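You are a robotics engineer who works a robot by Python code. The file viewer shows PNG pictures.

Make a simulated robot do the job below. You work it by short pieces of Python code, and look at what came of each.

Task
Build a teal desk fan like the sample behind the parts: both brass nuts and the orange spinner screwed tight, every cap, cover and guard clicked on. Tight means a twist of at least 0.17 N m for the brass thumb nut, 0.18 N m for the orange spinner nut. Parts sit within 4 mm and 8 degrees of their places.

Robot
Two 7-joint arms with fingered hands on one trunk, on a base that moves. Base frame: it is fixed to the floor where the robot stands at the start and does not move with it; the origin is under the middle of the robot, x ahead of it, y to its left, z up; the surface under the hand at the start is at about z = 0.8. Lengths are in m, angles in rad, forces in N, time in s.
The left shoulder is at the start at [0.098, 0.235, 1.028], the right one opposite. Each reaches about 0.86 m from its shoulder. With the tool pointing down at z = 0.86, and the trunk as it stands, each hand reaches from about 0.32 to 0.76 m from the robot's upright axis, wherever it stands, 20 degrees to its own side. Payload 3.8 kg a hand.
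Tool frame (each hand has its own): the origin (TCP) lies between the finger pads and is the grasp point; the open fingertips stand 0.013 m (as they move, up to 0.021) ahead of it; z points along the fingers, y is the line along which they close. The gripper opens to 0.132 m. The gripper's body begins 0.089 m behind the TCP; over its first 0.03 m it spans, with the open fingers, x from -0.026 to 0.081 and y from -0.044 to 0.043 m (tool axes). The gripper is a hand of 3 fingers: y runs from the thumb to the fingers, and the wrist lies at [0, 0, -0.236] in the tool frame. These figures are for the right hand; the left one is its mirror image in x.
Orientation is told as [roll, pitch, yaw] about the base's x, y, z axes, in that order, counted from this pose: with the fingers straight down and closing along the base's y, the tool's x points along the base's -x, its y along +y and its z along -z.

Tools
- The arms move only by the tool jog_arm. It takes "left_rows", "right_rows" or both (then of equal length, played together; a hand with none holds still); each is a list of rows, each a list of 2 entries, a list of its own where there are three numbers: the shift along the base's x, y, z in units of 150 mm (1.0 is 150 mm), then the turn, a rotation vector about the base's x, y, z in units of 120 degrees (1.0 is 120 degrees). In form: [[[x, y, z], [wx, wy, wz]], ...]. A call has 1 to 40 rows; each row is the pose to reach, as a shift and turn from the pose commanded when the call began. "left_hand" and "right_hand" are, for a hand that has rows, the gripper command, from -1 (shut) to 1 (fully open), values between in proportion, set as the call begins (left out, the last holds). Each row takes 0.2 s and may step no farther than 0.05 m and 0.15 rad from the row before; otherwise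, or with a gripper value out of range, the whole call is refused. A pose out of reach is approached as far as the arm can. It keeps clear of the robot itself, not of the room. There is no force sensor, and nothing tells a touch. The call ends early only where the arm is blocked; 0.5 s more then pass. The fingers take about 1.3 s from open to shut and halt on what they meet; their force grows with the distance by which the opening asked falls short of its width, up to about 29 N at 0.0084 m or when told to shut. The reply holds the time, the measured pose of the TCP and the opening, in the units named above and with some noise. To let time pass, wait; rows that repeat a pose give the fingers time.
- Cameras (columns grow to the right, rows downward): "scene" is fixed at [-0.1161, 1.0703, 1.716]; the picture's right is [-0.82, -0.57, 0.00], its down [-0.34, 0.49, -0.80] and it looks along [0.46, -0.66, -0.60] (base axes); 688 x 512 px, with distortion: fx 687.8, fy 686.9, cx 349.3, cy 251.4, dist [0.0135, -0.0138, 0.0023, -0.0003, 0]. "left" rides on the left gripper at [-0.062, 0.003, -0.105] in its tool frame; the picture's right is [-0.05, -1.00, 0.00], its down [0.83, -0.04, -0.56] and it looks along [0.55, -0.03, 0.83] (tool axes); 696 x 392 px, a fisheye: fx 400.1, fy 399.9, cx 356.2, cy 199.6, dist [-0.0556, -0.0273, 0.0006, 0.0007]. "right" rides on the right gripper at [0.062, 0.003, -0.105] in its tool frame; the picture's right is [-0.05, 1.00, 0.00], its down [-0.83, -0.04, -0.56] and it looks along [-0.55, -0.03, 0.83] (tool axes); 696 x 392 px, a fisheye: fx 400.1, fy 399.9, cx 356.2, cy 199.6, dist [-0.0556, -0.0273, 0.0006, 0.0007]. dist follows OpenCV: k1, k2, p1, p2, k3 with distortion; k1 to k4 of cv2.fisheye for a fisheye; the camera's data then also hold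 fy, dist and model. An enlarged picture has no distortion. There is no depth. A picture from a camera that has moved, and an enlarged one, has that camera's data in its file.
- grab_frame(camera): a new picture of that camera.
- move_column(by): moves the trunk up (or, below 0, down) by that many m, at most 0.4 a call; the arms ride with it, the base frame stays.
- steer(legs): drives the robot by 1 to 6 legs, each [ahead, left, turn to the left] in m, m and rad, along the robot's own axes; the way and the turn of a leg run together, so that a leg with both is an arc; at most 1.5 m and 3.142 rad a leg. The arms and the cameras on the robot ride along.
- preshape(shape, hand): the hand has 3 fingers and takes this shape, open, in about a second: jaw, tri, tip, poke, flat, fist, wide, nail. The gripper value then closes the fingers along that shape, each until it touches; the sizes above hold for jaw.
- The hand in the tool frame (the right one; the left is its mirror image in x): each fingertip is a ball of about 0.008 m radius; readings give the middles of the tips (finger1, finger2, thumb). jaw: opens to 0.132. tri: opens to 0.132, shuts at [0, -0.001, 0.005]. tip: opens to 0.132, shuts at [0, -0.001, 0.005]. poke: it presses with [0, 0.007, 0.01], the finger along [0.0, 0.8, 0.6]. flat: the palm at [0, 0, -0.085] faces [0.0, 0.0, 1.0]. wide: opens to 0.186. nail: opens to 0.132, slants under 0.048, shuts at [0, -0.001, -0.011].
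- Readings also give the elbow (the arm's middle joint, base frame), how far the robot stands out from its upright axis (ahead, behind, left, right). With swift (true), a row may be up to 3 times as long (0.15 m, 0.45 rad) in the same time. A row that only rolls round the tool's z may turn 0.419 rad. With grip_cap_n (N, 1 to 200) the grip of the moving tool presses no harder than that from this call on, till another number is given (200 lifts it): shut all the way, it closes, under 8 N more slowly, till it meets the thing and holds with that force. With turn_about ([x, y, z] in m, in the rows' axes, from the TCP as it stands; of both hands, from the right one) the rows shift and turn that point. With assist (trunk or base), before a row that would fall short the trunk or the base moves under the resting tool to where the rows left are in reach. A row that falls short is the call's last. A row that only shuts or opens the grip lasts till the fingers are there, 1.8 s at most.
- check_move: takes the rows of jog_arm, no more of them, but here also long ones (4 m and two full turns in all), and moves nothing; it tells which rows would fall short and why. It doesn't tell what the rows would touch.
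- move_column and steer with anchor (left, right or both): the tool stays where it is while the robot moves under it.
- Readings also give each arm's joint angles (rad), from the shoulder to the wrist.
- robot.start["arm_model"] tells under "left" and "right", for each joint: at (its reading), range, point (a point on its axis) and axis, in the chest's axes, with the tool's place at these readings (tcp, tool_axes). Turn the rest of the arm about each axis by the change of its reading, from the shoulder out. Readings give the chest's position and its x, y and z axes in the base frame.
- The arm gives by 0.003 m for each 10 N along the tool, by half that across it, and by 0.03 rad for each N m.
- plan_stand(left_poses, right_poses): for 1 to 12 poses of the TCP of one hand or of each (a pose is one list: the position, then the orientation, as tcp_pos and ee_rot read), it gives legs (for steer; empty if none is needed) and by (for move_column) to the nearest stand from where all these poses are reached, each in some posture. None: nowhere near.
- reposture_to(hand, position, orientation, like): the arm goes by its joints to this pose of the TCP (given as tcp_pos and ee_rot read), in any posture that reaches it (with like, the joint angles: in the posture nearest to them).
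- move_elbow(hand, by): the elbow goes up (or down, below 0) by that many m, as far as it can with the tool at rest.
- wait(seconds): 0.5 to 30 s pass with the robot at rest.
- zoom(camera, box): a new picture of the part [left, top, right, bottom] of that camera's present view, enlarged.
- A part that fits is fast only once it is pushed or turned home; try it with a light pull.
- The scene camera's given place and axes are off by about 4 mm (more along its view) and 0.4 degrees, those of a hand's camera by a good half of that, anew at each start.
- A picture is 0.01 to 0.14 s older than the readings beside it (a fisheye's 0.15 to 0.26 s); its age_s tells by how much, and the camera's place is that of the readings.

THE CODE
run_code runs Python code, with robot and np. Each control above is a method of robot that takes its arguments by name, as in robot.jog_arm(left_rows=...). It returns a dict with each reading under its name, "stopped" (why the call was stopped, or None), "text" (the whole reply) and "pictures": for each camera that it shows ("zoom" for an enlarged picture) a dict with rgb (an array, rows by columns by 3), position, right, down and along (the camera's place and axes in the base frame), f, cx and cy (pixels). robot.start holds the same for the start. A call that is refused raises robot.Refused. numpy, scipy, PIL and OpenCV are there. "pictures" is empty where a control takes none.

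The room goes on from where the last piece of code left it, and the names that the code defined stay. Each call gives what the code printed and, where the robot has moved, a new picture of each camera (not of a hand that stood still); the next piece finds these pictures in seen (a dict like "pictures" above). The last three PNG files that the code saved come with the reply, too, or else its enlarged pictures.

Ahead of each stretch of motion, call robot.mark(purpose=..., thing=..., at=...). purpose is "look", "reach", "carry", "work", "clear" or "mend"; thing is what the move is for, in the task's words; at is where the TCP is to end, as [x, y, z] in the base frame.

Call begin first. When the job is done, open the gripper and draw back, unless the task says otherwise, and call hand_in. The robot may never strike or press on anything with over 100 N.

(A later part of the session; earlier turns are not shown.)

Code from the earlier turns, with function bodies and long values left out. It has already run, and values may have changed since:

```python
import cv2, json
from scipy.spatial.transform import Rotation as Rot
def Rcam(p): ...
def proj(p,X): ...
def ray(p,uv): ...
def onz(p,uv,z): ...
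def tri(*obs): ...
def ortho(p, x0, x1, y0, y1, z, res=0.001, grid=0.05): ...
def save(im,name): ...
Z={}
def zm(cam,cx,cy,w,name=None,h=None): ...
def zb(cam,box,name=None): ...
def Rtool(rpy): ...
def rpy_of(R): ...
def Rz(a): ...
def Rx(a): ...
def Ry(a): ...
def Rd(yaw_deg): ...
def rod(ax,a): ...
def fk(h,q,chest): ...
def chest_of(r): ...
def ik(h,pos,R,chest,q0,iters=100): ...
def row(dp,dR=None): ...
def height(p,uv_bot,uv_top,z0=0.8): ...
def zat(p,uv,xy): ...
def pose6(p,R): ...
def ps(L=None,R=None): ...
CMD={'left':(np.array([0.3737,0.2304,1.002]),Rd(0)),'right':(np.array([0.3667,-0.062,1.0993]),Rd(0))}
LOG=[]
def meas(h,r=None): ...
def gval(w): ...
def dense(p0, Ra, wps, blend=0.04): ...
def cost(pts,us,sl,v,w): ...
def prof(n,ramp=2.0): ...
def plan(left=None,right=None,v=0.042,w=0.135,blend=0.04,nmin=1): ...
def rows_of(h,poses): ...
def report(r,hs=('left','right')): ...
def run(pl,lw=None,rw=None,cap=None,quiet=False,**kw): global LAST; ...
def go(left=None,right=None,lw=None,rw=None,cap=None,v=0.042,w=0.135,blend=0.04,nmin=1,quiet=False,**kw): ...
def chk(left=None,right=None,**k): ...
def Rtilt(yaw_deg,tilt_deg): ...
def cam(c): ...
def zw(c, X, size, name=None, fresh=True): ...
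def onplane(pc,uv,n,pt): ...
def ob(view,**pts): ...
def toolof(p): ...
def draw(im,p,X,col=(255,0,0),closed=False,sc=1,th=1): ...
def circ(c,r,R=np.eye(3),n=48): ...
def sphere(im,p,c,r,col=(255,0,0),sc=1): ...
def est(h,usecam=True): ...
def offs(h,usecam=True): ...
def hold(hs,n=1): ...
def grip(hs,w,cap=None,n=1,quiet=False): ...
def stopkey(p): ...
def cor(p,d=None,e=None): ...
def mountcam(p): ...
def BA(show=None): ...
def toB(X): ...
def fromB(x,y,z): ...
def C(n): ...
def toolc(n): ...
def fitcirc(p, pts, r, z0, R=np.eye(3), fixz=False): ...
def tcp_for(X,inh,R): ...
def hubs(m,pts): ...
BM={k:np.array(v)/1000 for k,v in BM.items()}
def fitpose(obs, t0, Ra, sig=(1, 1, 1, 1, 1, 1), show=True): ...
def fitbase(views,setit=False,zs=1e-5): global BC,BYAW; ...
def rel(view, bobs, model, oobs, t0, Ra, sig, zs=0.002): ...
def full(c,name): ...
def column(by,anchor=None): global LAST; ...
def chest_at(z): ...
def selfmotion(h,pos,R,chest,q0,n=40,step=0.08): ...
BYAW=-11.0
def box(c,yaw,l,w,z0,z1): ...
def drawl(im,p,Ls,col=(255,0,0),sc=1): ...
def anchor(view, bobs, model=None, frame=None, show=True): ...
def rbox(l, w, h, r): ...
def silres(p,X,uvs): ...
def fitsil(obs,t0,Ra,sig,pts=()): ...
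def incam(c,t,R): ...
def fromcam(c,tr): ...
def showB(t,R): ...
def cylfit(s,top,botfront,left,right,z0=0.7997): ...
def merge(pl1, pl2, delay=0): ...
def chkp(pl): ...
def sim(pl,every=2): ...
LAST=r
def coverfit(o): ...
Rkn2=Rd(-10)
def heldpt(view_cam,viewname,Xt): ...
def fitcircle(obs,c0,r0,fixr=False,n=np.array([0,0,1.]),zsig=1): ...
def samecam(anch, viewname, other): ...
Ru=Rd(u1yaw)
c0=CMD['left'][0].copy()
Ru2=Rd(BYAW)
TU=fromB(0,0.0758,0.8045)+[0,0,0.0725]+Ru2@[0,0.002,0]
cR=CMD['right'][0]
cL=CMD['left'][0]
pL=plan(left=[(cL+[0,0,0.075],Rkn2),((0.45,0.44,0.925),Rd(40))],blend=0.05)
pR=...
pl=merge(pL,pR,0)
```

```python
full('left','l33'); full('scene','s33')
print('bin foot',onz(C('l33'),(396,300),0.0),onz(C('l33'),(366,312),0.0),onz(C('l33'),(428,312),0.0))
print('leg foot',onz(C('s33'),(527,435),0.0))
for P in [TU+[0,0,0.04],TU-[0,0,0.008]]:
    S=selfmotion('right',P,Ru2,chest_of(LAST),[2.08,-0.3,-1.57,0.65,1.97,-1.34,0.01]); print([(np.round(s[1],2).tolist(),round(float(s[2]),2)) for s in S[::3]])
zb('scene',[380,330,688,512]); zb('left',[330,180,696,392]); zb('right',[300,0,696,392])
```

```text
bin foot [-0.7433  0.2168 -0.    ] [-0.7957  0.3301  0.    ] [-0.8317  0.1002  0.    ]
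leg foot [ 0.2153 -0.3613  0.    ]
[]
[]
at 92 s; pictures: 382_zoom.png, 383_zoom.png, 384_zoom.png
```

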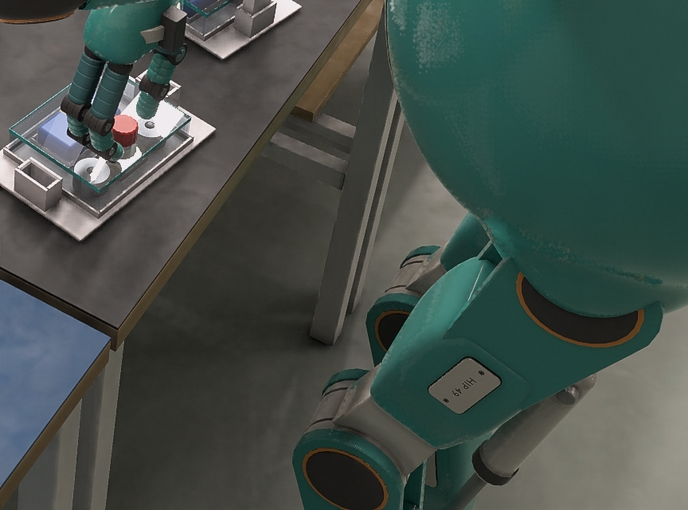

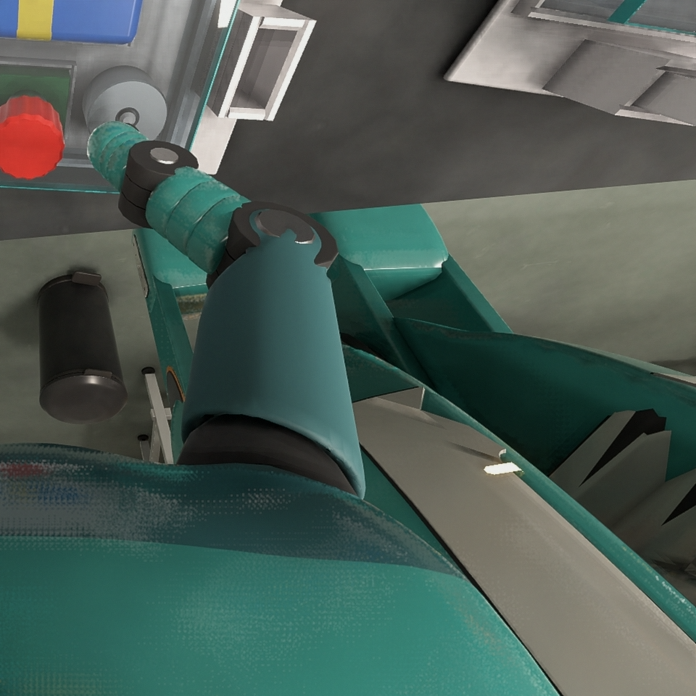

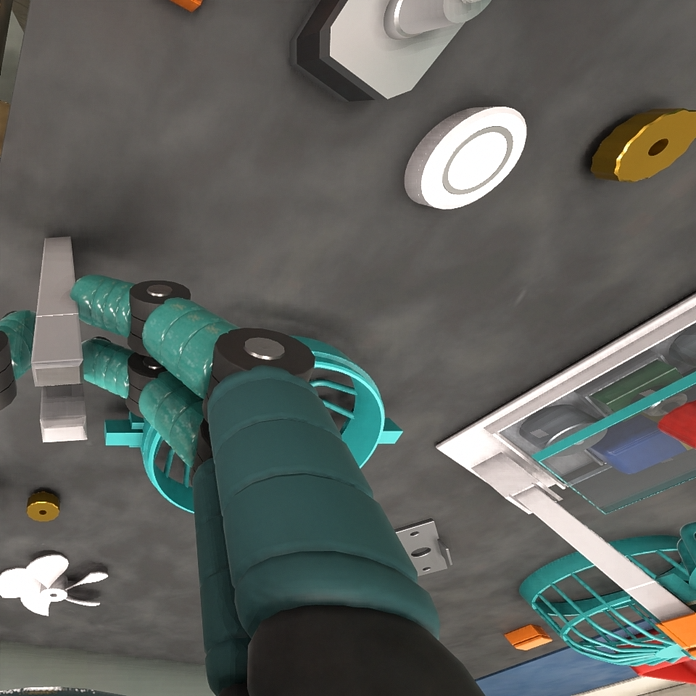

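```python
Z['r33']=dict(zb('right',[560,0,696,136]),cam='right'); Z['r33b']=dict(zb('right',[380,220,640,392]),cam='right')
robot.mark(purpose='carry',thing='first upright to the left socket',at=list(TU))
pL=plan(left=[(cL+[0,0,0.075],Rkn2),((0.47,0.39,0.925),Rd(40))],blend=0.05)
pR=plan(right=[(cR+[0,0,0.10],Ru),((0.44,-0.2,1.02),Rd(14)),((0.46,-0.02,1.03),Rd(5))],blend=0.07)
r=run(merge(pL,pR,0),lw=0.05)
def steer(legs):
    global LAST
    a=np.array(LAST['robot x, y, heading']); r=robot.steer(legs=legs); LAST=r; b=np.array(r['robot x, y, heading']); print(a,b,r['stopped'])
    dR=Rz(b[2]-a[2])
    for h in CMD: CMD[h]=(np.r_[b[:2],0]+dR@(CMD[h][0]-np.r_[a[:2],0]),dR@CMD[h][1])
    LOG.append(({k:v for k,v in r.items() if k!='pictures'},dict(CMD))); report(r); print(r['chest position'],r['chest axes']); return r
r=steer([[-0.02,0.06,0]])
q=zw('right',CMD['right'][0]+[0,0,-0.02],0.12,'r34')
```

```text
t 94.8 stopped None
  left [0.4711 0.3908 0.9263] err mm [1.1 0.8 1.3] rpy [ 0.  -0.1 39.9] rerr [ 0.001 -0.001 -0.001] w 0.0488 elbow [0.207, 0.5013, 1.2499]
     q [1.606, 1.429, -1.644, 1.642, -1.37, 1.246, -0.374] tips [[-0.0113, 0.032, 0.0064], [0.0126, 0.0321, 0.0045], [-0.0005, -0.0335, 0.004]]
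  right [ 0.4605 -0.0181  1.03  ] err mm [0.5 1.9 0. ] rpy [0.  0.1 4.9] rerr [-0.     0.001 -0.001] w 0.0083 elbow [0.3416, -0.2895, 1.2736]
     q [1.888, 0.677, -1.405, 1.546, 1.819, -1.52, -0.401] tips [[0.0118, 0.0104, 0.0052], [-0.0115, 0.0104, 0.0052], [0.0001, -0.013, 0.0027]]
[-0.      0.0012 -0.001 ] [-0.0175  0.0607  0.001 ] None
t 96.3 stopped None
  left [0.4504 0.4498 0.9252] err mm [-1.3 -0.6  0.2] rpy [ 0.   0.1 39.9] rerr [-0.001  0.001 -0.003] w 0.0488 elbow [0.1887, 0.5601, 1.2509]
     q [1.606, 1.429, -1.644, 1.642, -1.37, 1.246, -0.374] tips [[-0.0113, 0.032, 0.0064], [0.0126, 0.0321, 0.0045], [-0.0005, -0.0335, 0.004]]
  right [0.4413 0.0396 1.0294] err mm [-1.2 -0.8 -0.6] rpy [0.  0.1 5. ] rerr [-0.     0.001 -0.001] w 0.0073 elbow [0.3198, -0.2348, 1.2745]
     q [1.888, 0.679, -1.403, 1.548, 1.819, -1.518, -0.401] tips [[0.0118, 0.0104, 0.0052], [-0.0115, 0.0104, 0.0052], [-0.0006, -0.0136, 0.0041]]
[-0.0309, 0.0593, 1.178] [[0.9877, 0.0, -0.1561], [-0.0001, 1.0, -0.0007], [0.1561, 0.0007, 0.9877]]
at 96 s; pictures: scene, right, left, 385_zoom.png, 386_zoom.png, 390_zoom.png
```

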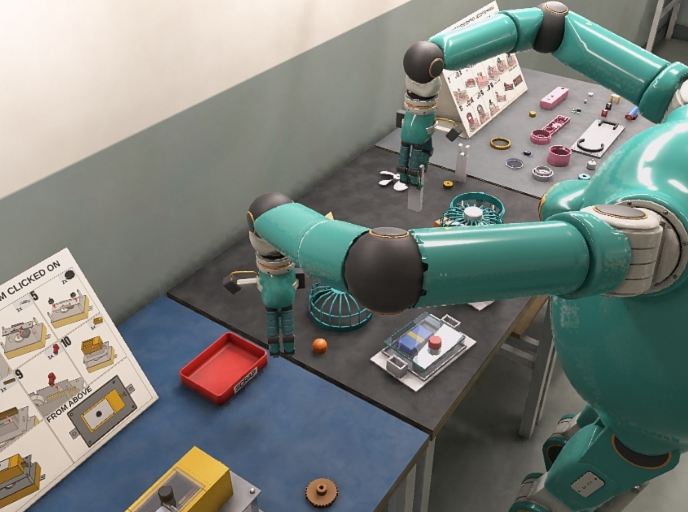

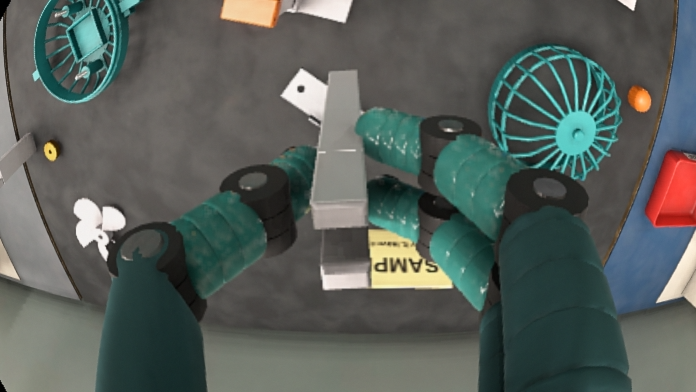

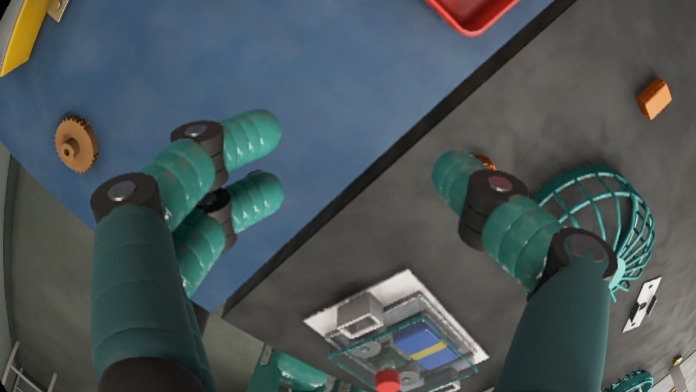

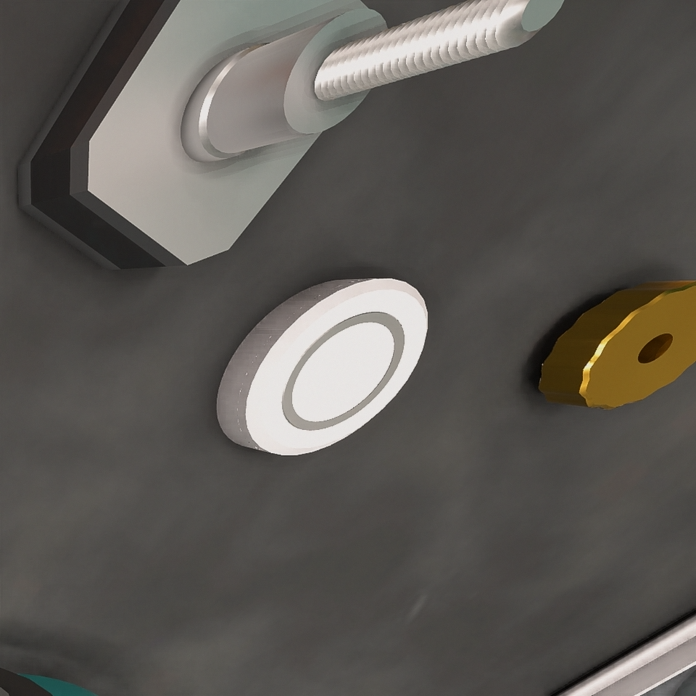

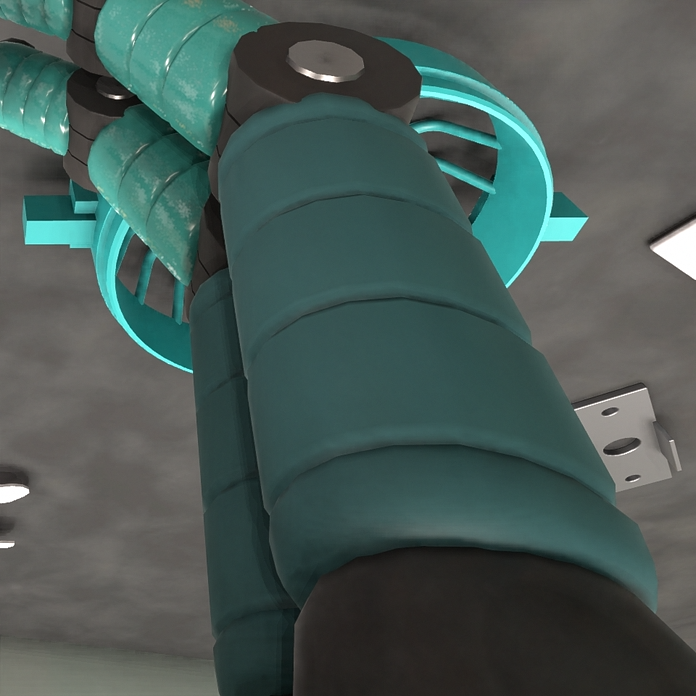

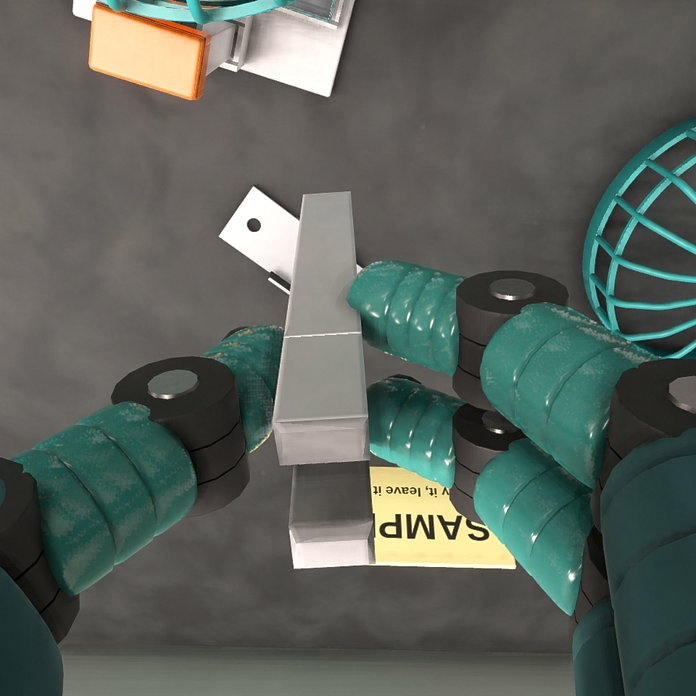

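```python
zw('right',[0.5,0.235,0.84],0.18,'r34_fg'); zw('right',[0.41,-0.235,0.83],0.19,'r34_rg'); zw('scene',CMD['right'][0]+[0,0,-0.015],0.19,'s34')
```

```text
at 96 s; pictures: 393_zoom.png, 395_zoom.png, 397_zoom.png
```

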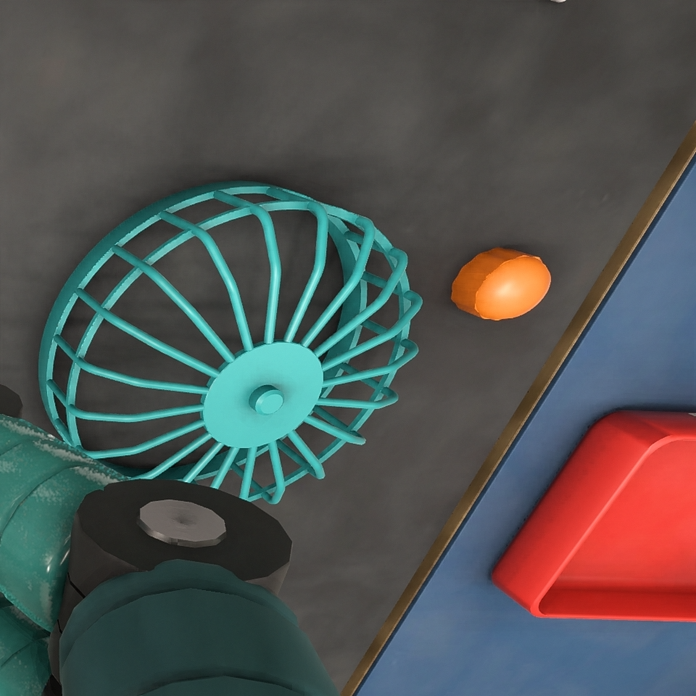

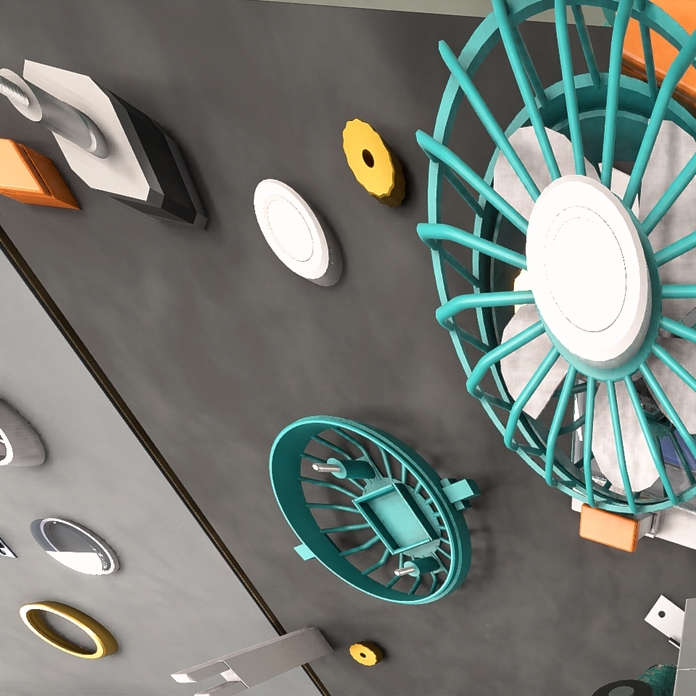

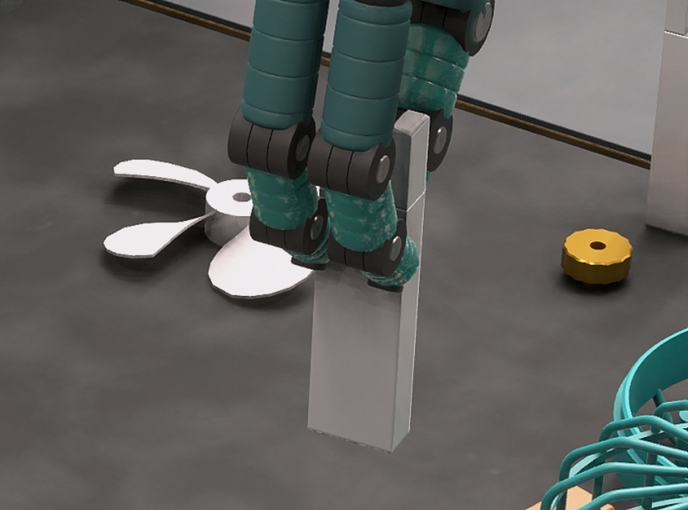

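```python
def mc(v): return cor(mountcam(Z[v]),e=np.zeros(6))
m=mc('r28'); Rt=toolc('r28')[1]; up=Rt.T@[0,0,1.]; print('up in tool',up)
ex=np.array([-1.,0,0]); ex-=up*(ex@up); ex/=np.linalg.norm(ex); ey=np.cross(up,ex); Ru0=np.stack([ex,ey,up],1)
f0=np.array([0.0130,-0.0002,0.0739]); o0=f0+ex*0.013
UM={}
for k,uv,x in[('fL',(306,187),-.013),('fR',(351,184),-.013),('sL',(286,320),-.013),('sR',(360,316),-.013),('cL',(275,399),-.013),('cR',(364,391),-.013),('tL',(293,537),.012),('tR',(370,533),.012)]:
    UM[k]=Ru0.T@(onplane(m,uv,ex,o0+ex*x)-o0); print(k,np.round(UM[k]*1000,1))
```

```text
up in tool [ 0.0022  0.0019 -1.    ]
fL [-13.   -6.1   0.4]
fR [-13.    6.1  -0.2]
sL [-13.   -6.   79.8]
sR [-13.    6.2  79.6]
cL [-13.   -5.8 103.2]
cR [-13.    6.1 102.2]
tL [ 12.   -5.6 104.2]
tR [ 12.    6.3 104. ]
at 96 s; pictures: none, as the robot has not moved
```

```python
def fitU(v,o):
    t,R=fitpose([(mc(v),UM[k],uv) for k,uv in o.items()],o0,Ru0,(1,1,0.0005,1,0.03,1),show=True); print('rel rot deg',np.degrees(Rot.from_matrix(Ru0.T@R).as_rotvec()).round(2)); return t,R
tU,RU=fitU('r34',dict(fL=(303,194),fR=(351,192),sL=(284,337),sR=(360,335),cL=(274,421),cR=(367,415),tL=(294,569),tR=(375,566)))
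def place(X,Robj,t_in,R_in):
    R=Robj@R_in.T; return np.array(X)-R@t_in,R
TU,Ru2=place(fromB(0,0.0758,0.8045),Rz(np.radians(BYAW)),tU,RU); print(TU,np.degrees(rpy_of(Ru2)))
a=dict(right=[(TU+[0.012,-0.02,0.11],Ru2),(TU+[0,0,0.035],Ru2)],blend=0.06)
chk(right=a['right']+[(TU-[0,0,0.008],Ru2)])
r=go(**a)
zw('right',fromB(0,0.06,0.84),0.13,'r35'); zw('scene',fromB(0,0.06,0.85),0.15,'s35'); zw('left',fromB(0,0.06,0.85),0.15,'l35')
```

```text
fit [ 0.0001 -0.0027  0.073 ] rpy [ 179.    -0.1 -179.8] res [0, 1, 0, 0, 0, 1, 2, -1, -1, 2, 1, -1, -1, 0, -1, -2]
rel rot deg [-0.91  0.2  -0.21]
[0.3088 0.3118 0.8776] [ 1.0186 -0.0754 -9.8906]
12 rows: every row is in reach
right fingertips at the last pose, as now bent (base frame): [[0.297, 0.323, 0.864], [0.321, 0.319, 0.864], [0.305, 0.298, 0.865]]
t 99.0 stopped None
  right [0.3075 0.3116 0.9113] err mm [-1.3 -0.2 -1.3] rpy [  0.9  -0.1 -10. ] rerr [-0.003  0.001 -0.002] w 0.0073 elbow [0.27, 0.0168, 1.203]
     q [1.934, -0.166, -1.482, 1.023, 1.74, -1.351, 0.154] tips [[0.0118, 0.0104, 0.0052], [-0.0115, 0.0104, 0.0052], [-0.0006, -0.0136, 0.0041]]
at 99 s; pictures: scene, right, 401_zoom.png, 403_zoom.png, 405_zoom.png
```

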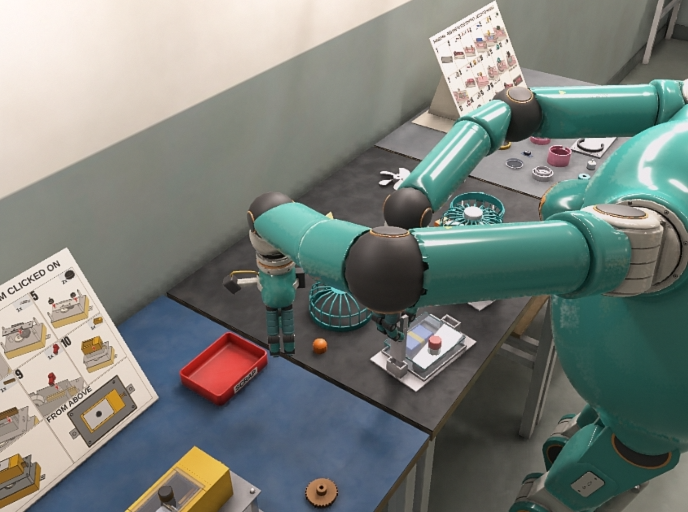

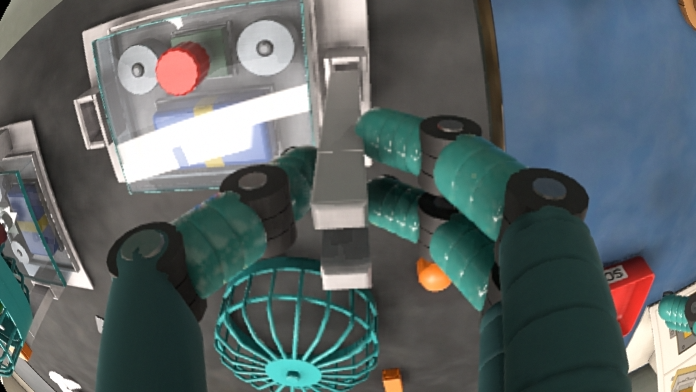

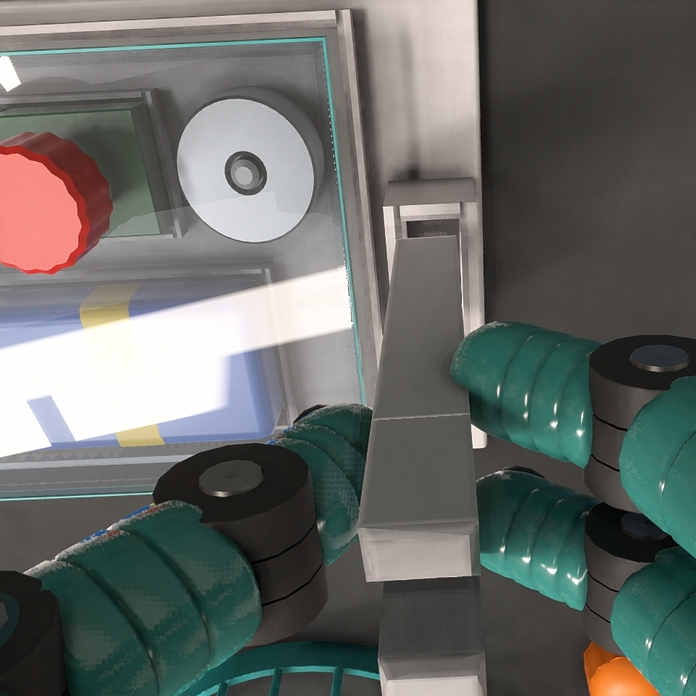

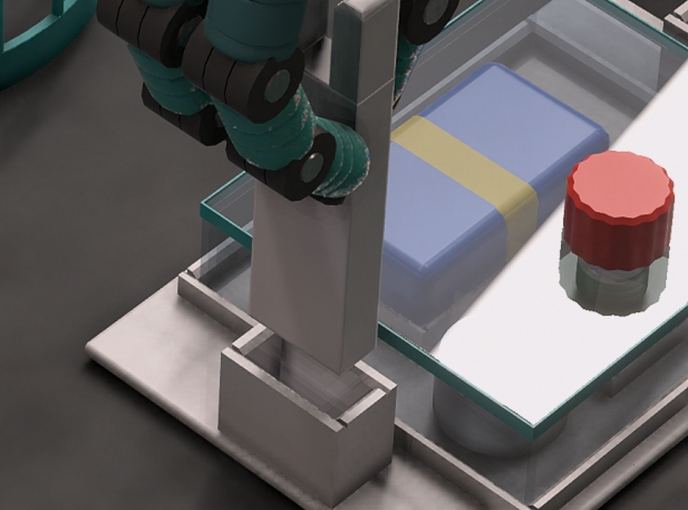

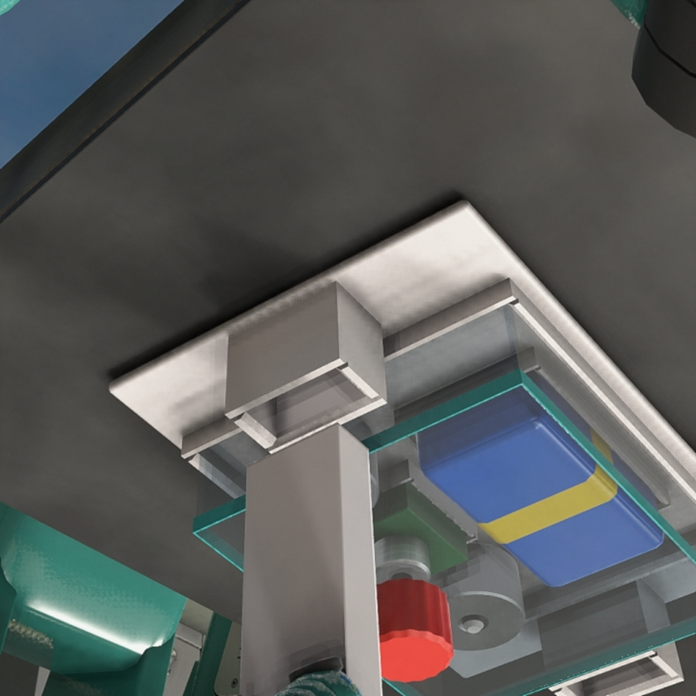

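```python
for k,(a_,b_) in dict(cv1=(1,1),cv2=(1,-1),cv3=(-1,1),cv4=(-1,-1)).items(): BM[k]=np.array([0.0484*a_,0.0584*b_,0.8325])
UM.update(fL=np.array([-.013,-.006,0]),fR=np.array([-.013,.006,0]),gL=np.array([.013,-.006,0]),gR=np.array([.013,.006,0]),sL=np.array([-.013,-.006,.0798]),sR=np.array([-.013,.006,.0798]))
c1=anchor('r35',dict(sLc=(383,207),sLb=(476,202),pegL=(244,175),cv3=(327,38)))
c2=anchor('s35',dict(sLa=(221,350),sLb=(337,431),sLc=(396,385),rim1=(178,276),cv1=(200,204),cv3=(533,430)))
c3=anchor('l35',dict(sLa=(342,359),sLb=(224,414),sLd=(387,401),rim1=(513,296),cv1=(521,386),cv3=(193,531)))
def fitobj(L,model,t0,Ra,sig=(1,1,1,1,1,1)):
    t,R=fitpose([(c,model[k],uv) for c,o in L for k,uv in o.items()],t0,Ra,sig); showB(t,R); return t,R
Rb=Rz(np.radians(BYAW))
t,R=fitobj([(c1,dict(fL=(397,238),fR=(459,237),sL=(373,419),sR=(470,417))),(c2,dict(fR=(339,375),gR=(249,315),fL=(379,343),sR=(360,106),sL=(392,79))),(c3,dict(gR=(338,424),fR=(246,465),gL=(367,448)))],UM,fromB(0,0.0758,0.838),Rb)
print('hand only',toB(heldpt(c1,'r35',tU))*1000)
```

```text
r35 anchor [-0.   0.6  0.2  0.6 -0.3  7.3] res [0, 0, 0, 1, 2, 0, -1, -1]
s35 anchor [ 0.2 -0.2 -0.2 -0.1  0.2  3.9] res [0, 1, -1, 0, 1, -1, 1, -1, 0, 1, 0, -1]
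l35 anchor [-0.3  1.8 -0.4  0.4  1.3  8.2] res [-2, 0, 1, 0, 1, 3, 0, 1, 0, -3, -1, 0]
 fit [0.3079 0.31   0.8405] rpy [ -0.2  -0.4 -10.1] res [0, 0, -2, -2, 1, 0, 3, -2, 2, -1, 2, -3, -1, 2, -1, -4, 5, -6, 0, -4, 0, -4, 1, -1]
in base mm [ -0.5  75.2 840.5] rpy [-0.2 -0.4  0. ]
hand only [ -0.0915  74.9452 838.821 ]
at 99 s; pictures: none, as the robot has not moved
```

```python
z0=est('right')[0][2]; c=CMD['right'][0]+[0.0002,0.0005,0]
r=run({'right':[(c+[0,0,-dz],Ru2) for dz in(0.003,0.008,0.012,0.015,0.018)]})
dz=z0-est('right')[0][2]; print(dz)
if dz>0.0155:
    r=run({'right':[(c+[0,0,-dz],Ru2) for dz in(0.022,0.028,0.033,0.036)]}); print(z0-est('right')[0][2])
zw('right',fromB(0,0.06,0.84),0.13,'r36'); zw('scene',fromB(0,0.06,0.85),0.15,'s36')
```

```text
t 100.4 stopped None
  right [0.3074 0.3114 0.8953] err mm [-1.6 -0.9  0.7] rpy [  0.9  -0.2 -10.1] rerr [-0.002 -0.001 -0.003] w 0.0073 elbow [0.2717, 0.0167, 1.1944]
     q [1.904, -0.178, -1.503, 1.021, 1.719, -1.33, 0.159] tips [[0.0118, 0.0104, 0.0052], [-0.0115, 0.0104, 0.0052], [-0.0006, -0.0136, 0.0041]]
0.016695491714344368
t 101.4 stopped None
  right [0.3073 0.3123 0.8781] err mm [-1.7 -0.   1.5] rpy [  0.9  -0.2 -10. ] rerr [-0.002 -0.001 -0.002] w 0.0073 elbow [0.2679, 0.0202, 1.1849]
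     q [1.89, -0.195, -1.541, 1.0, 1.723, -1.295, 0.15] tips [[0.0118, 0.0104, 0.0052], [-0.0115, 0.0104, 0.0052], [-0.0006, -0.0136, 0.0041]]
0.03369435124110254
at 101 s; pictures: scene, right, 413_zoom.png, 415_zoom.png
```

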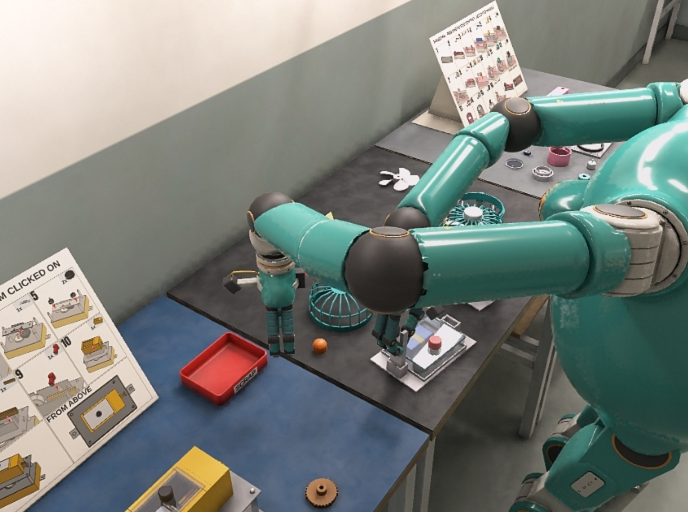

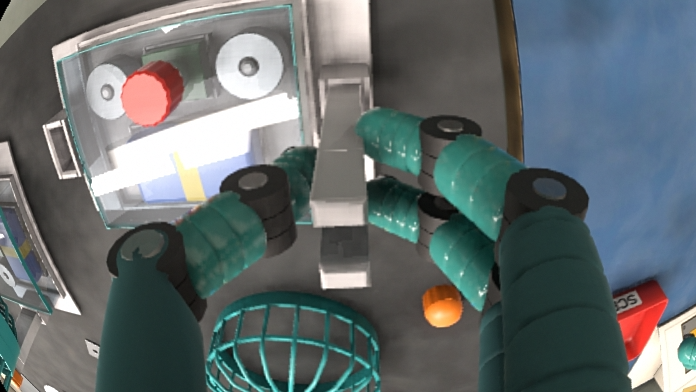

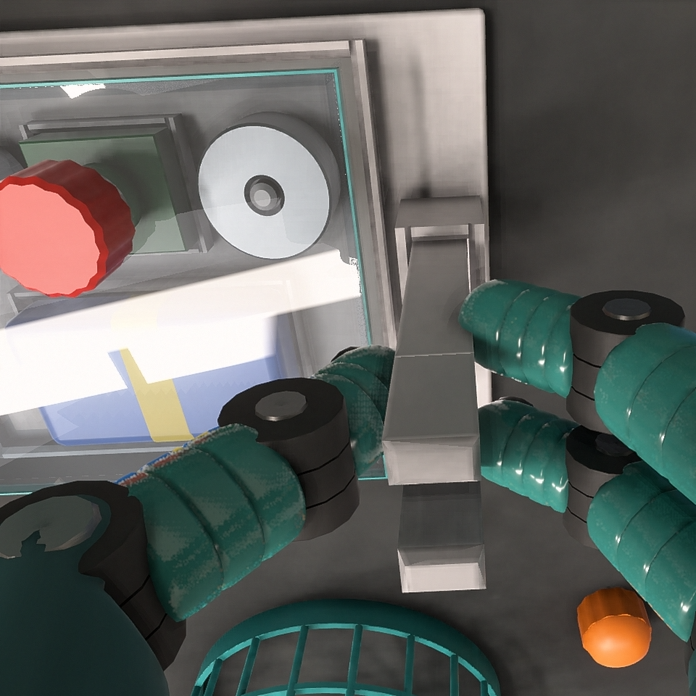

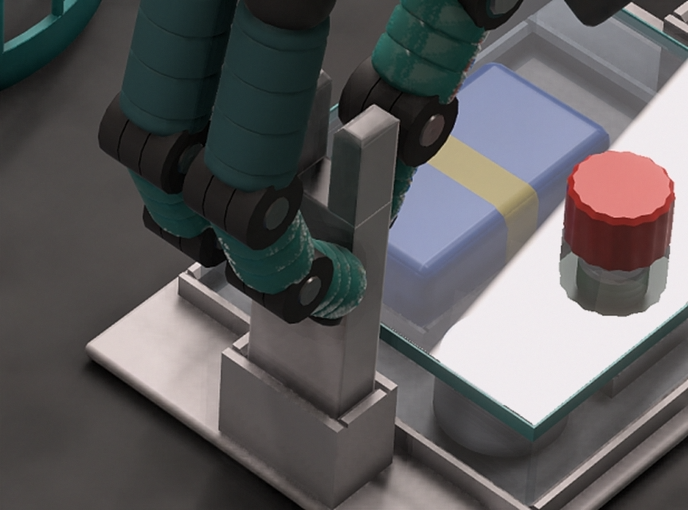

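```python
c0=CMD['right'][0].copy(); robot.mark(purpose='work',thing='first upright: press home and check',at=list(c0-[0,0,0.002]))
r=run({'right':[(c0+[0,0,-dz],Ru2) for dz in(0.002,0.004,0.006,0.007)]},rw=0,cap=29)
zw('scene',fromB(0,0.06,0.85),0.15,'s37')
r=run({'right':[(c0+[0,0,dz],Ru2) for dz in(-0.003,0.001,0.003)]})
zw('scene',fromB(0,0.06,0.85),0.15,'s38')
save(np.hstack([Z[k]['rgb'][80:510,60:460] for k in('s36','s37','s38')]),'a.png')
```

```text
t 102.4 stopped None
  right [0.3091 0.3126 0.8744] err mm [0.1 0.3 4.8] rpy [  1.4  -0.3 -10.1] rerr [ 0.006 -0.005 -0.003] w 0.0088 elbow [0.269, 0.0177, 1.1829]
     q [1.883, -0.195, -1.541, 0.997, 1.717, -1.29, 0.15] tips [[0.0118, 0.0104, 0.0052], [-0.0115, 0.0104, 0.0052], [0.0003, -0.0125, 0.0034]]
t 103.3 stopped None
  right [0.3071 0.3141 0.8792] err mm [-1.9  1.8 -0.4] rpy [  1.   -0.3 -10. ] rerr [-0.    -0.004 -0.002] w 0.0086 elbow [0.2698, 0.0157, 1.1892]
     q [1.892, -0.194, -1.532, 1.002, 1.717, -1.3, 0.152] tips [[0.0118, 0.0104, 0.0052], [-0.0115, 0.0104, 0.0052], [0.0003, -0.0125, 0.0034]]
at 103 s; pictures: scene, a.png
```

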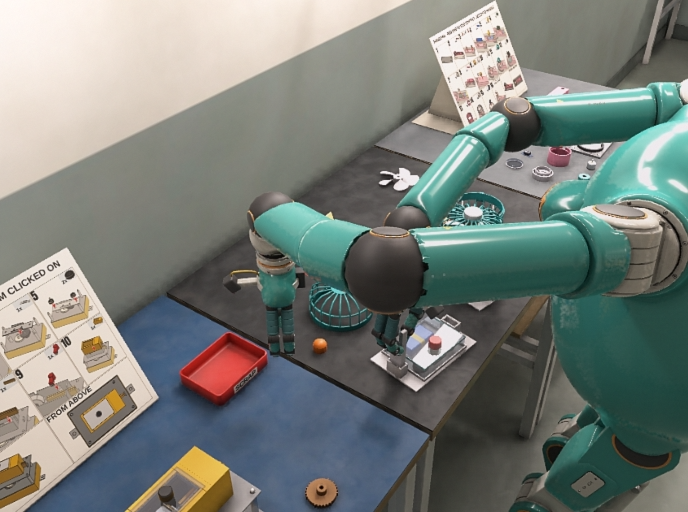

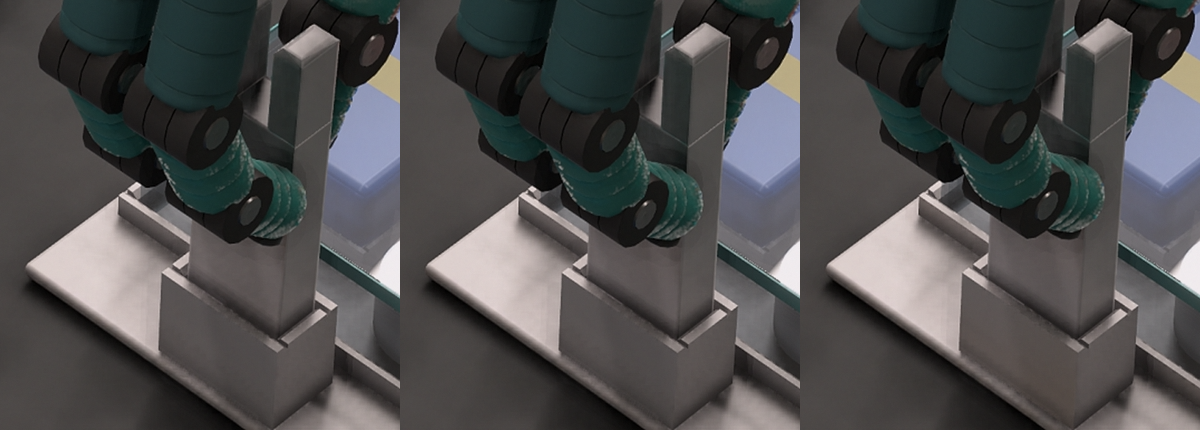

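```python
save(np.hstack([cv2.resize(Z[k]['rgb'][90:330,200:440],None,fx=2,fy=2,interpolation=cv2.INTER_CUBIC) for k in('s36','s37','s38')]),'a.png')
print('mine s36',zat(c2,(355,229),fromB(-0.013,0.0818,0)))
s=C('s25_samp'); X=onz(s,(547,427),0.8285); Y=onz(s,(498,396),0.8285); W=onz(s,(632,382),0.8285); print(X,Y,W)
a_=(Y-X)/np.linalg.norm(Y-X); b_=(W-X)/np.linalg.norm(W-X); print(zat(s,(578,257),X+a_*0.0038+b_*0.0038))
for r,c in LOG[-4:]: print(r['t'],r['right_tcp_pos'],c['right'][0],r['chest position'],fk('right',r['right_joint angles'],chest_of(r))[0])
```

```text
mine s36 [0.2951 0.3177 0.8835]
[0.2536 0.0359 0.8285] [0.2707 0.0314 0.8285] [0.2425 0.0045 0.8285]
[0.2543 0.0308 0.8845]
100.4 [0.3074, 0.3114, 0.8953] [0.309  0.3123 0.8946] [-0.031, 0.0588, 1.1782] [0.3062 0.3114 0.8941]
101.4 [0.3073, 0.3123, 0.8781] [0.309  0.3123 0.8766] [-0.0311, 0.0589, 1.1775] [0.3069 0.3123 0.8767]
102.4 [0.3091, 0.3126, 0.8744] [0.309  0.3123 0.8696] [-0.0316, 0.0591, 1.1776] [0.3082 0.3131 0.8753]
103.3 [0.3071, 0.3141, 0.8792] [0.309  0.3123 0.8796] [-0.0305, 0.0584, 1.1789] [0.3073 0.313  0.8809]
at 103 s; pictures: a.png
```

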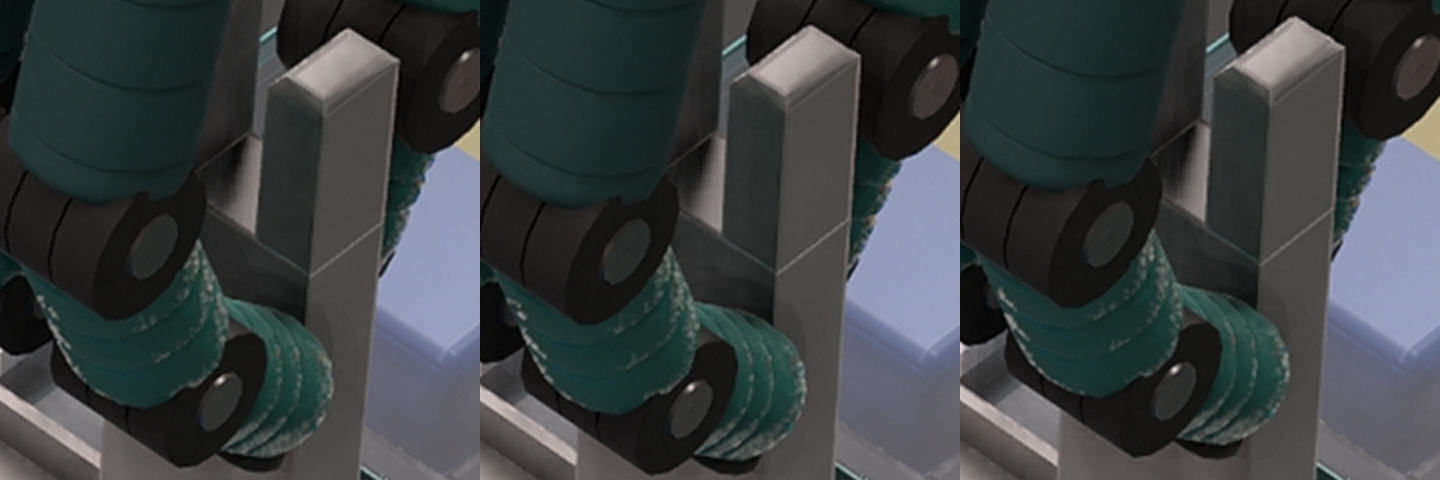

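```python
c0=c0+[-0.001,0,0]
r=run({'right':[(c0+[0,0,-dz],Ru2) for dz in(0.0,0.004,0.008,0.011,0.0115)]})
zw('scene',fromB(0,0.06,0.85),0.15,'s37')
r=run({'right':[(c0+[0,0,dz],Ru2) for dz in(-0.005,0.001,0.0035)]})
zw('scene',fromB(0,0.06,0.85),0.15,'s38')
save(np.hstack([Z[k]['rgb'][80:510,60:460] for k in('s36','s37','s38')]),'a.png')
```

```text
t 104.4 stopped None
  right [0.3095 0.3116 0.8747] err mm [ 1.5 -0.7  9.6] rpy [  1.4  -0.3 -10.3] rerr [ 0.005 -0.005 -0.006] w 0.0096 elbow [0.2731, 0.0201, 1.1825]
     q [1.876, -0.194, -1.536, 1.002, 1.705, -1.292, 0.155] tips [[0.0118, 0.0104, 0.0052], [-0.0115, 0.0104, 0.0052], [0.0003, -0.0125, 0.0034]]
t 105.5 stopped None
  right [0.3069 0.3111 0.8792] err mm [-1.1 -1.2 -0.9] rpy [  1.1  -0.3 -10. ] rerr [ 0.002 -0.004 -0.001] w 0.0094 elbow [0.2682, 0.02, 1.1833]
     q [1.885, -0.188, -1.529, 1.012, 1.707, -1.302, 0.161] tips [[0.0118, 0.0104, 0.0052], [-0.0115, 0.0104, 0.0052], [0.0003, -0.0125, 0.0034]]
at 105 s; pictures: scene, a.png
```

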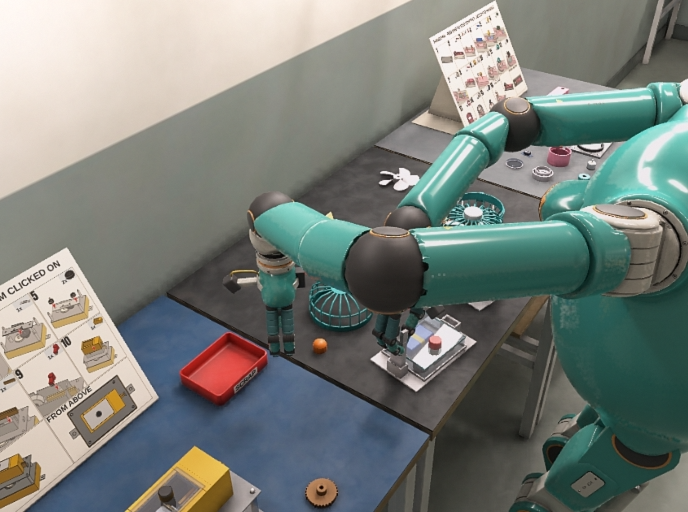

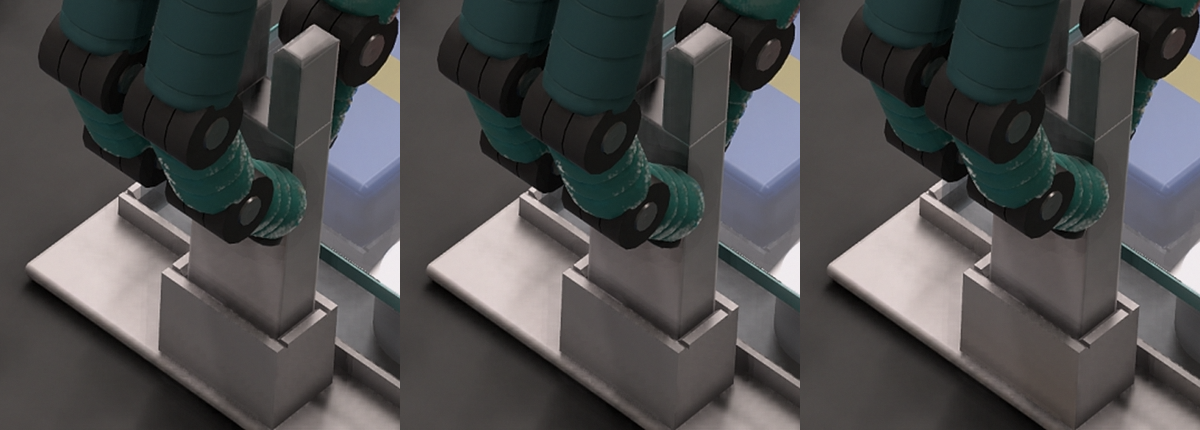

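```python
r=run({'right':[(c0+[0,0,dz],Ru2) for dz in(0.001,-0.001)]},quiet=True)
robot.mark(purpose='clear',thing='first upright',at=list(c0+[0,0,0.07]))
r=grip(['right'],0.034,quiet=True)
u=C('r27_u2'); A,B=onz(u,(408,302),0.7997),onz(u,(439,306),0.7997); print(A,B,onz(u,(364,485),0.8795),onz(u,(406,489),0.8795))
u2yaw=8; U2=(A+B)/2+Rz(np.radians(u2yaw))@[0.013,0,0]; print(U2)
Ru=Rd(u2yaw); gU=np.r_[U2[:2],0.868]-Ru@[0,-0.001,0.005]
robot.mark(purpose='reach',thing='second upright',at=list(gU))
pl=plan(right=[(c0+[0,0,0.10],Ru2),((0.46,0.10,1.0),Rd(-4)),((0.52,-0.2,0.99),Rd(4)),(gU+[0,0,0.10],Ru),(gU+[0,0,0.055],Ru)],blend=0.06); sim(pl,4); chkp(pl)
r=run(pl)
zw('right',U2+[0,0,0.07],0.12,'r39'); zw('scene',fromB(0,0.0,0.85),0.22,'s39')
```

```text
[ 0.5157 -0.3675  0.7997] [ 0.5146 -0.3561  0.7997] [ 0.5143 -0.3678  0.8795] [ 0.5129 -0.3558  0.8795]
[ 0.528  -0.36    0.7997]
0  r [0.308 0.312 0.886] el [0.27 0.02 1.19] e0 gap 0.20
4  r [0.358 0.242 0.984] el [ 0.31 -0.05  1.25] e0 gap 0.23
8  r [0.451 0.104 0.998] el [ 0.33 -0.17  1.25] e0 gap 0.35
12  r [ 0.491 -0.057  0.995] el [ 0.31 -0.29  1.25] e0 gap 0.47
16  r [ 0.52  -0.222  0.987] el [ 0.26 -0.38  1.24] e0 gap 0.47
20  r [ 0.528 -0.359  0.938] el [ 0.24 -0.41  1.22] e0 gap 0.47
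21  r [ 0.528 -0.359  0.928] el [ 0.24 -0.41  1.21] e0 gap 0.47
{'right': [1.5, 1.22, -1.44, 1.19, 1.75, -1.39, -1.44]}
22 rows: every row is in reach
right fingertips at the last pose, as now bent (base frame): [[0.511, -0.338, 0.923], [0.535, -0.334, 0.923], [0.53, -0.385, 0.924]]
t 112.3 stopped None
  right [ 0.5252 -0.3589  0.9268] err mm [-2.7  0.1 -1.2] rpy [ 0.1 -0.1  8.1] rerr [ 0.002 -0.001  0.002] w 0.0336 elbow [0.2362, -0.4105, 1.2163]
     q [1.504, 1.218, -1.471, 1.187, 1.768, -1.372, -1.445] tips [[0.0117, 0.0254, 0.0043], [-0.0123, 0.0251, 0.0044], [-0.0001, -0.0263, 0.0037]]
at 112 s; pictures: scene, right, 436_zoom.png, 438_zoom.png
```

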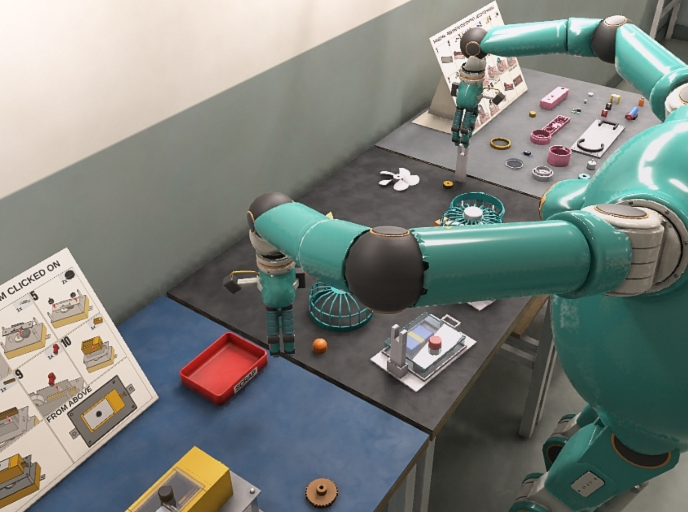

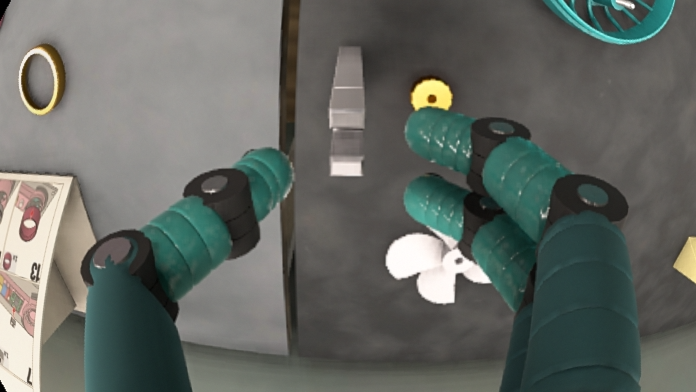

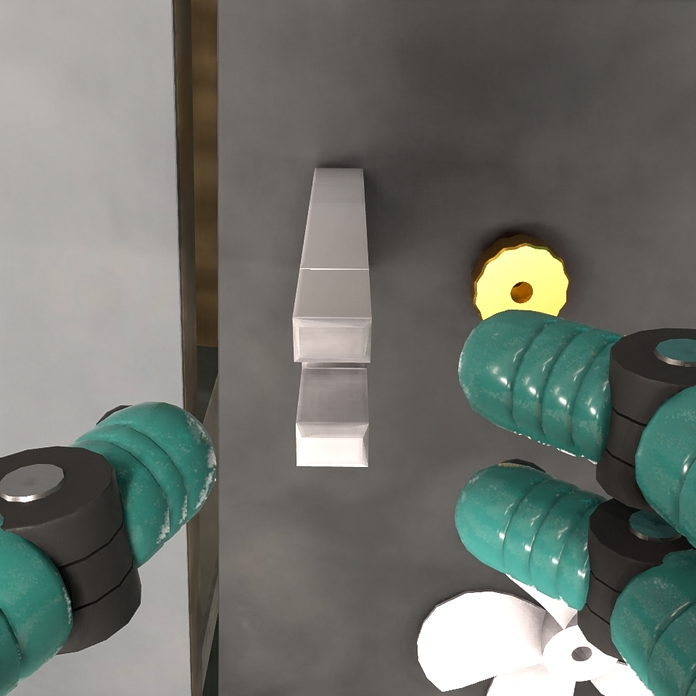

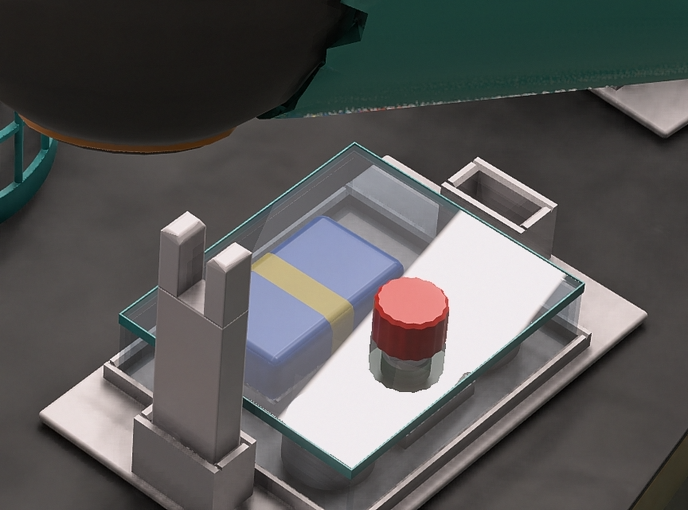

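```python
zw('right',[0.66,-0.27,0.81],0.14,'r39_bl'); zw('right',[0.42,-0.22,0.83],0.12,'r39_rg',False)
t,R=fitpose([(C('r39'),UM[k],uv) for k,uv in dict(fL=(315,169),fR=(363,169),sL=(301,269),sR=(369,269),cL=(293,318),cR=(372,317),tL=(297,466),tR=(368,467)).items()],U2,Rz(np.radians(u2yaw)),(1,1,.001,.001,.001,1))
tt,Rt=toolc('r39'); print('rel',Rt.T@(t-tt),tt,est('right')[0])
u2yaw=Rot.from_matrix(R).as_euler('xyz',degrees=True)[2]; Ru=Rd(u2yaw)
gU=np.r_[t[:2]+(est('right')[0]-tt)[:2],0.868]-Ru@[0,-0.0012,0.005]; print(gU)
r=go(right=[(gU+[0.001,0,0],Ru)],v=0.016)
zw('right',U2+[0,0,0.06],0.12,'r40')
print(est('right')[0]-gU)
```

```text
fit [ 0.5281 -0.3609  0.8001] rpy [ 0.  -0.   4.1] res [0, -1, 0, 0, -1, 0, 0, 1, 0, 1, 1, 1, 0, 0, 1, -1]
rel [-0.     -0.0011  0.128 ] [ 0.5277 -0.3601  0.9281] [ 0.5264 -0.3592  0.9271]
[ 0.5267 -0.3588  0.873 ]
t 113.8 stopped None
  right [ 0.5267 -0.3589  0.8718] err mm [-1.  -0.1 -1.2] rpy [0.3 0.1 4.1] rerr [0.005 0.001 0.   ] w 0.0336 elbow [0.2439, -0.4062, 1.1872]
     q [1.412, 1.168, -1.471, 1.157, 1.738, -1.283, -1.377] tips [[0.0117, 0.0254, 0.0043], [-0.0123, 0.0251, 0.0044], [-0.0001, -0.0263, 0.0037]]
[-0.0007  0.0003 -0.0012]
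at 114 s; pictures: scene, right, 441_zoom.png, 442_zoom.png, 447_zoom.png
```

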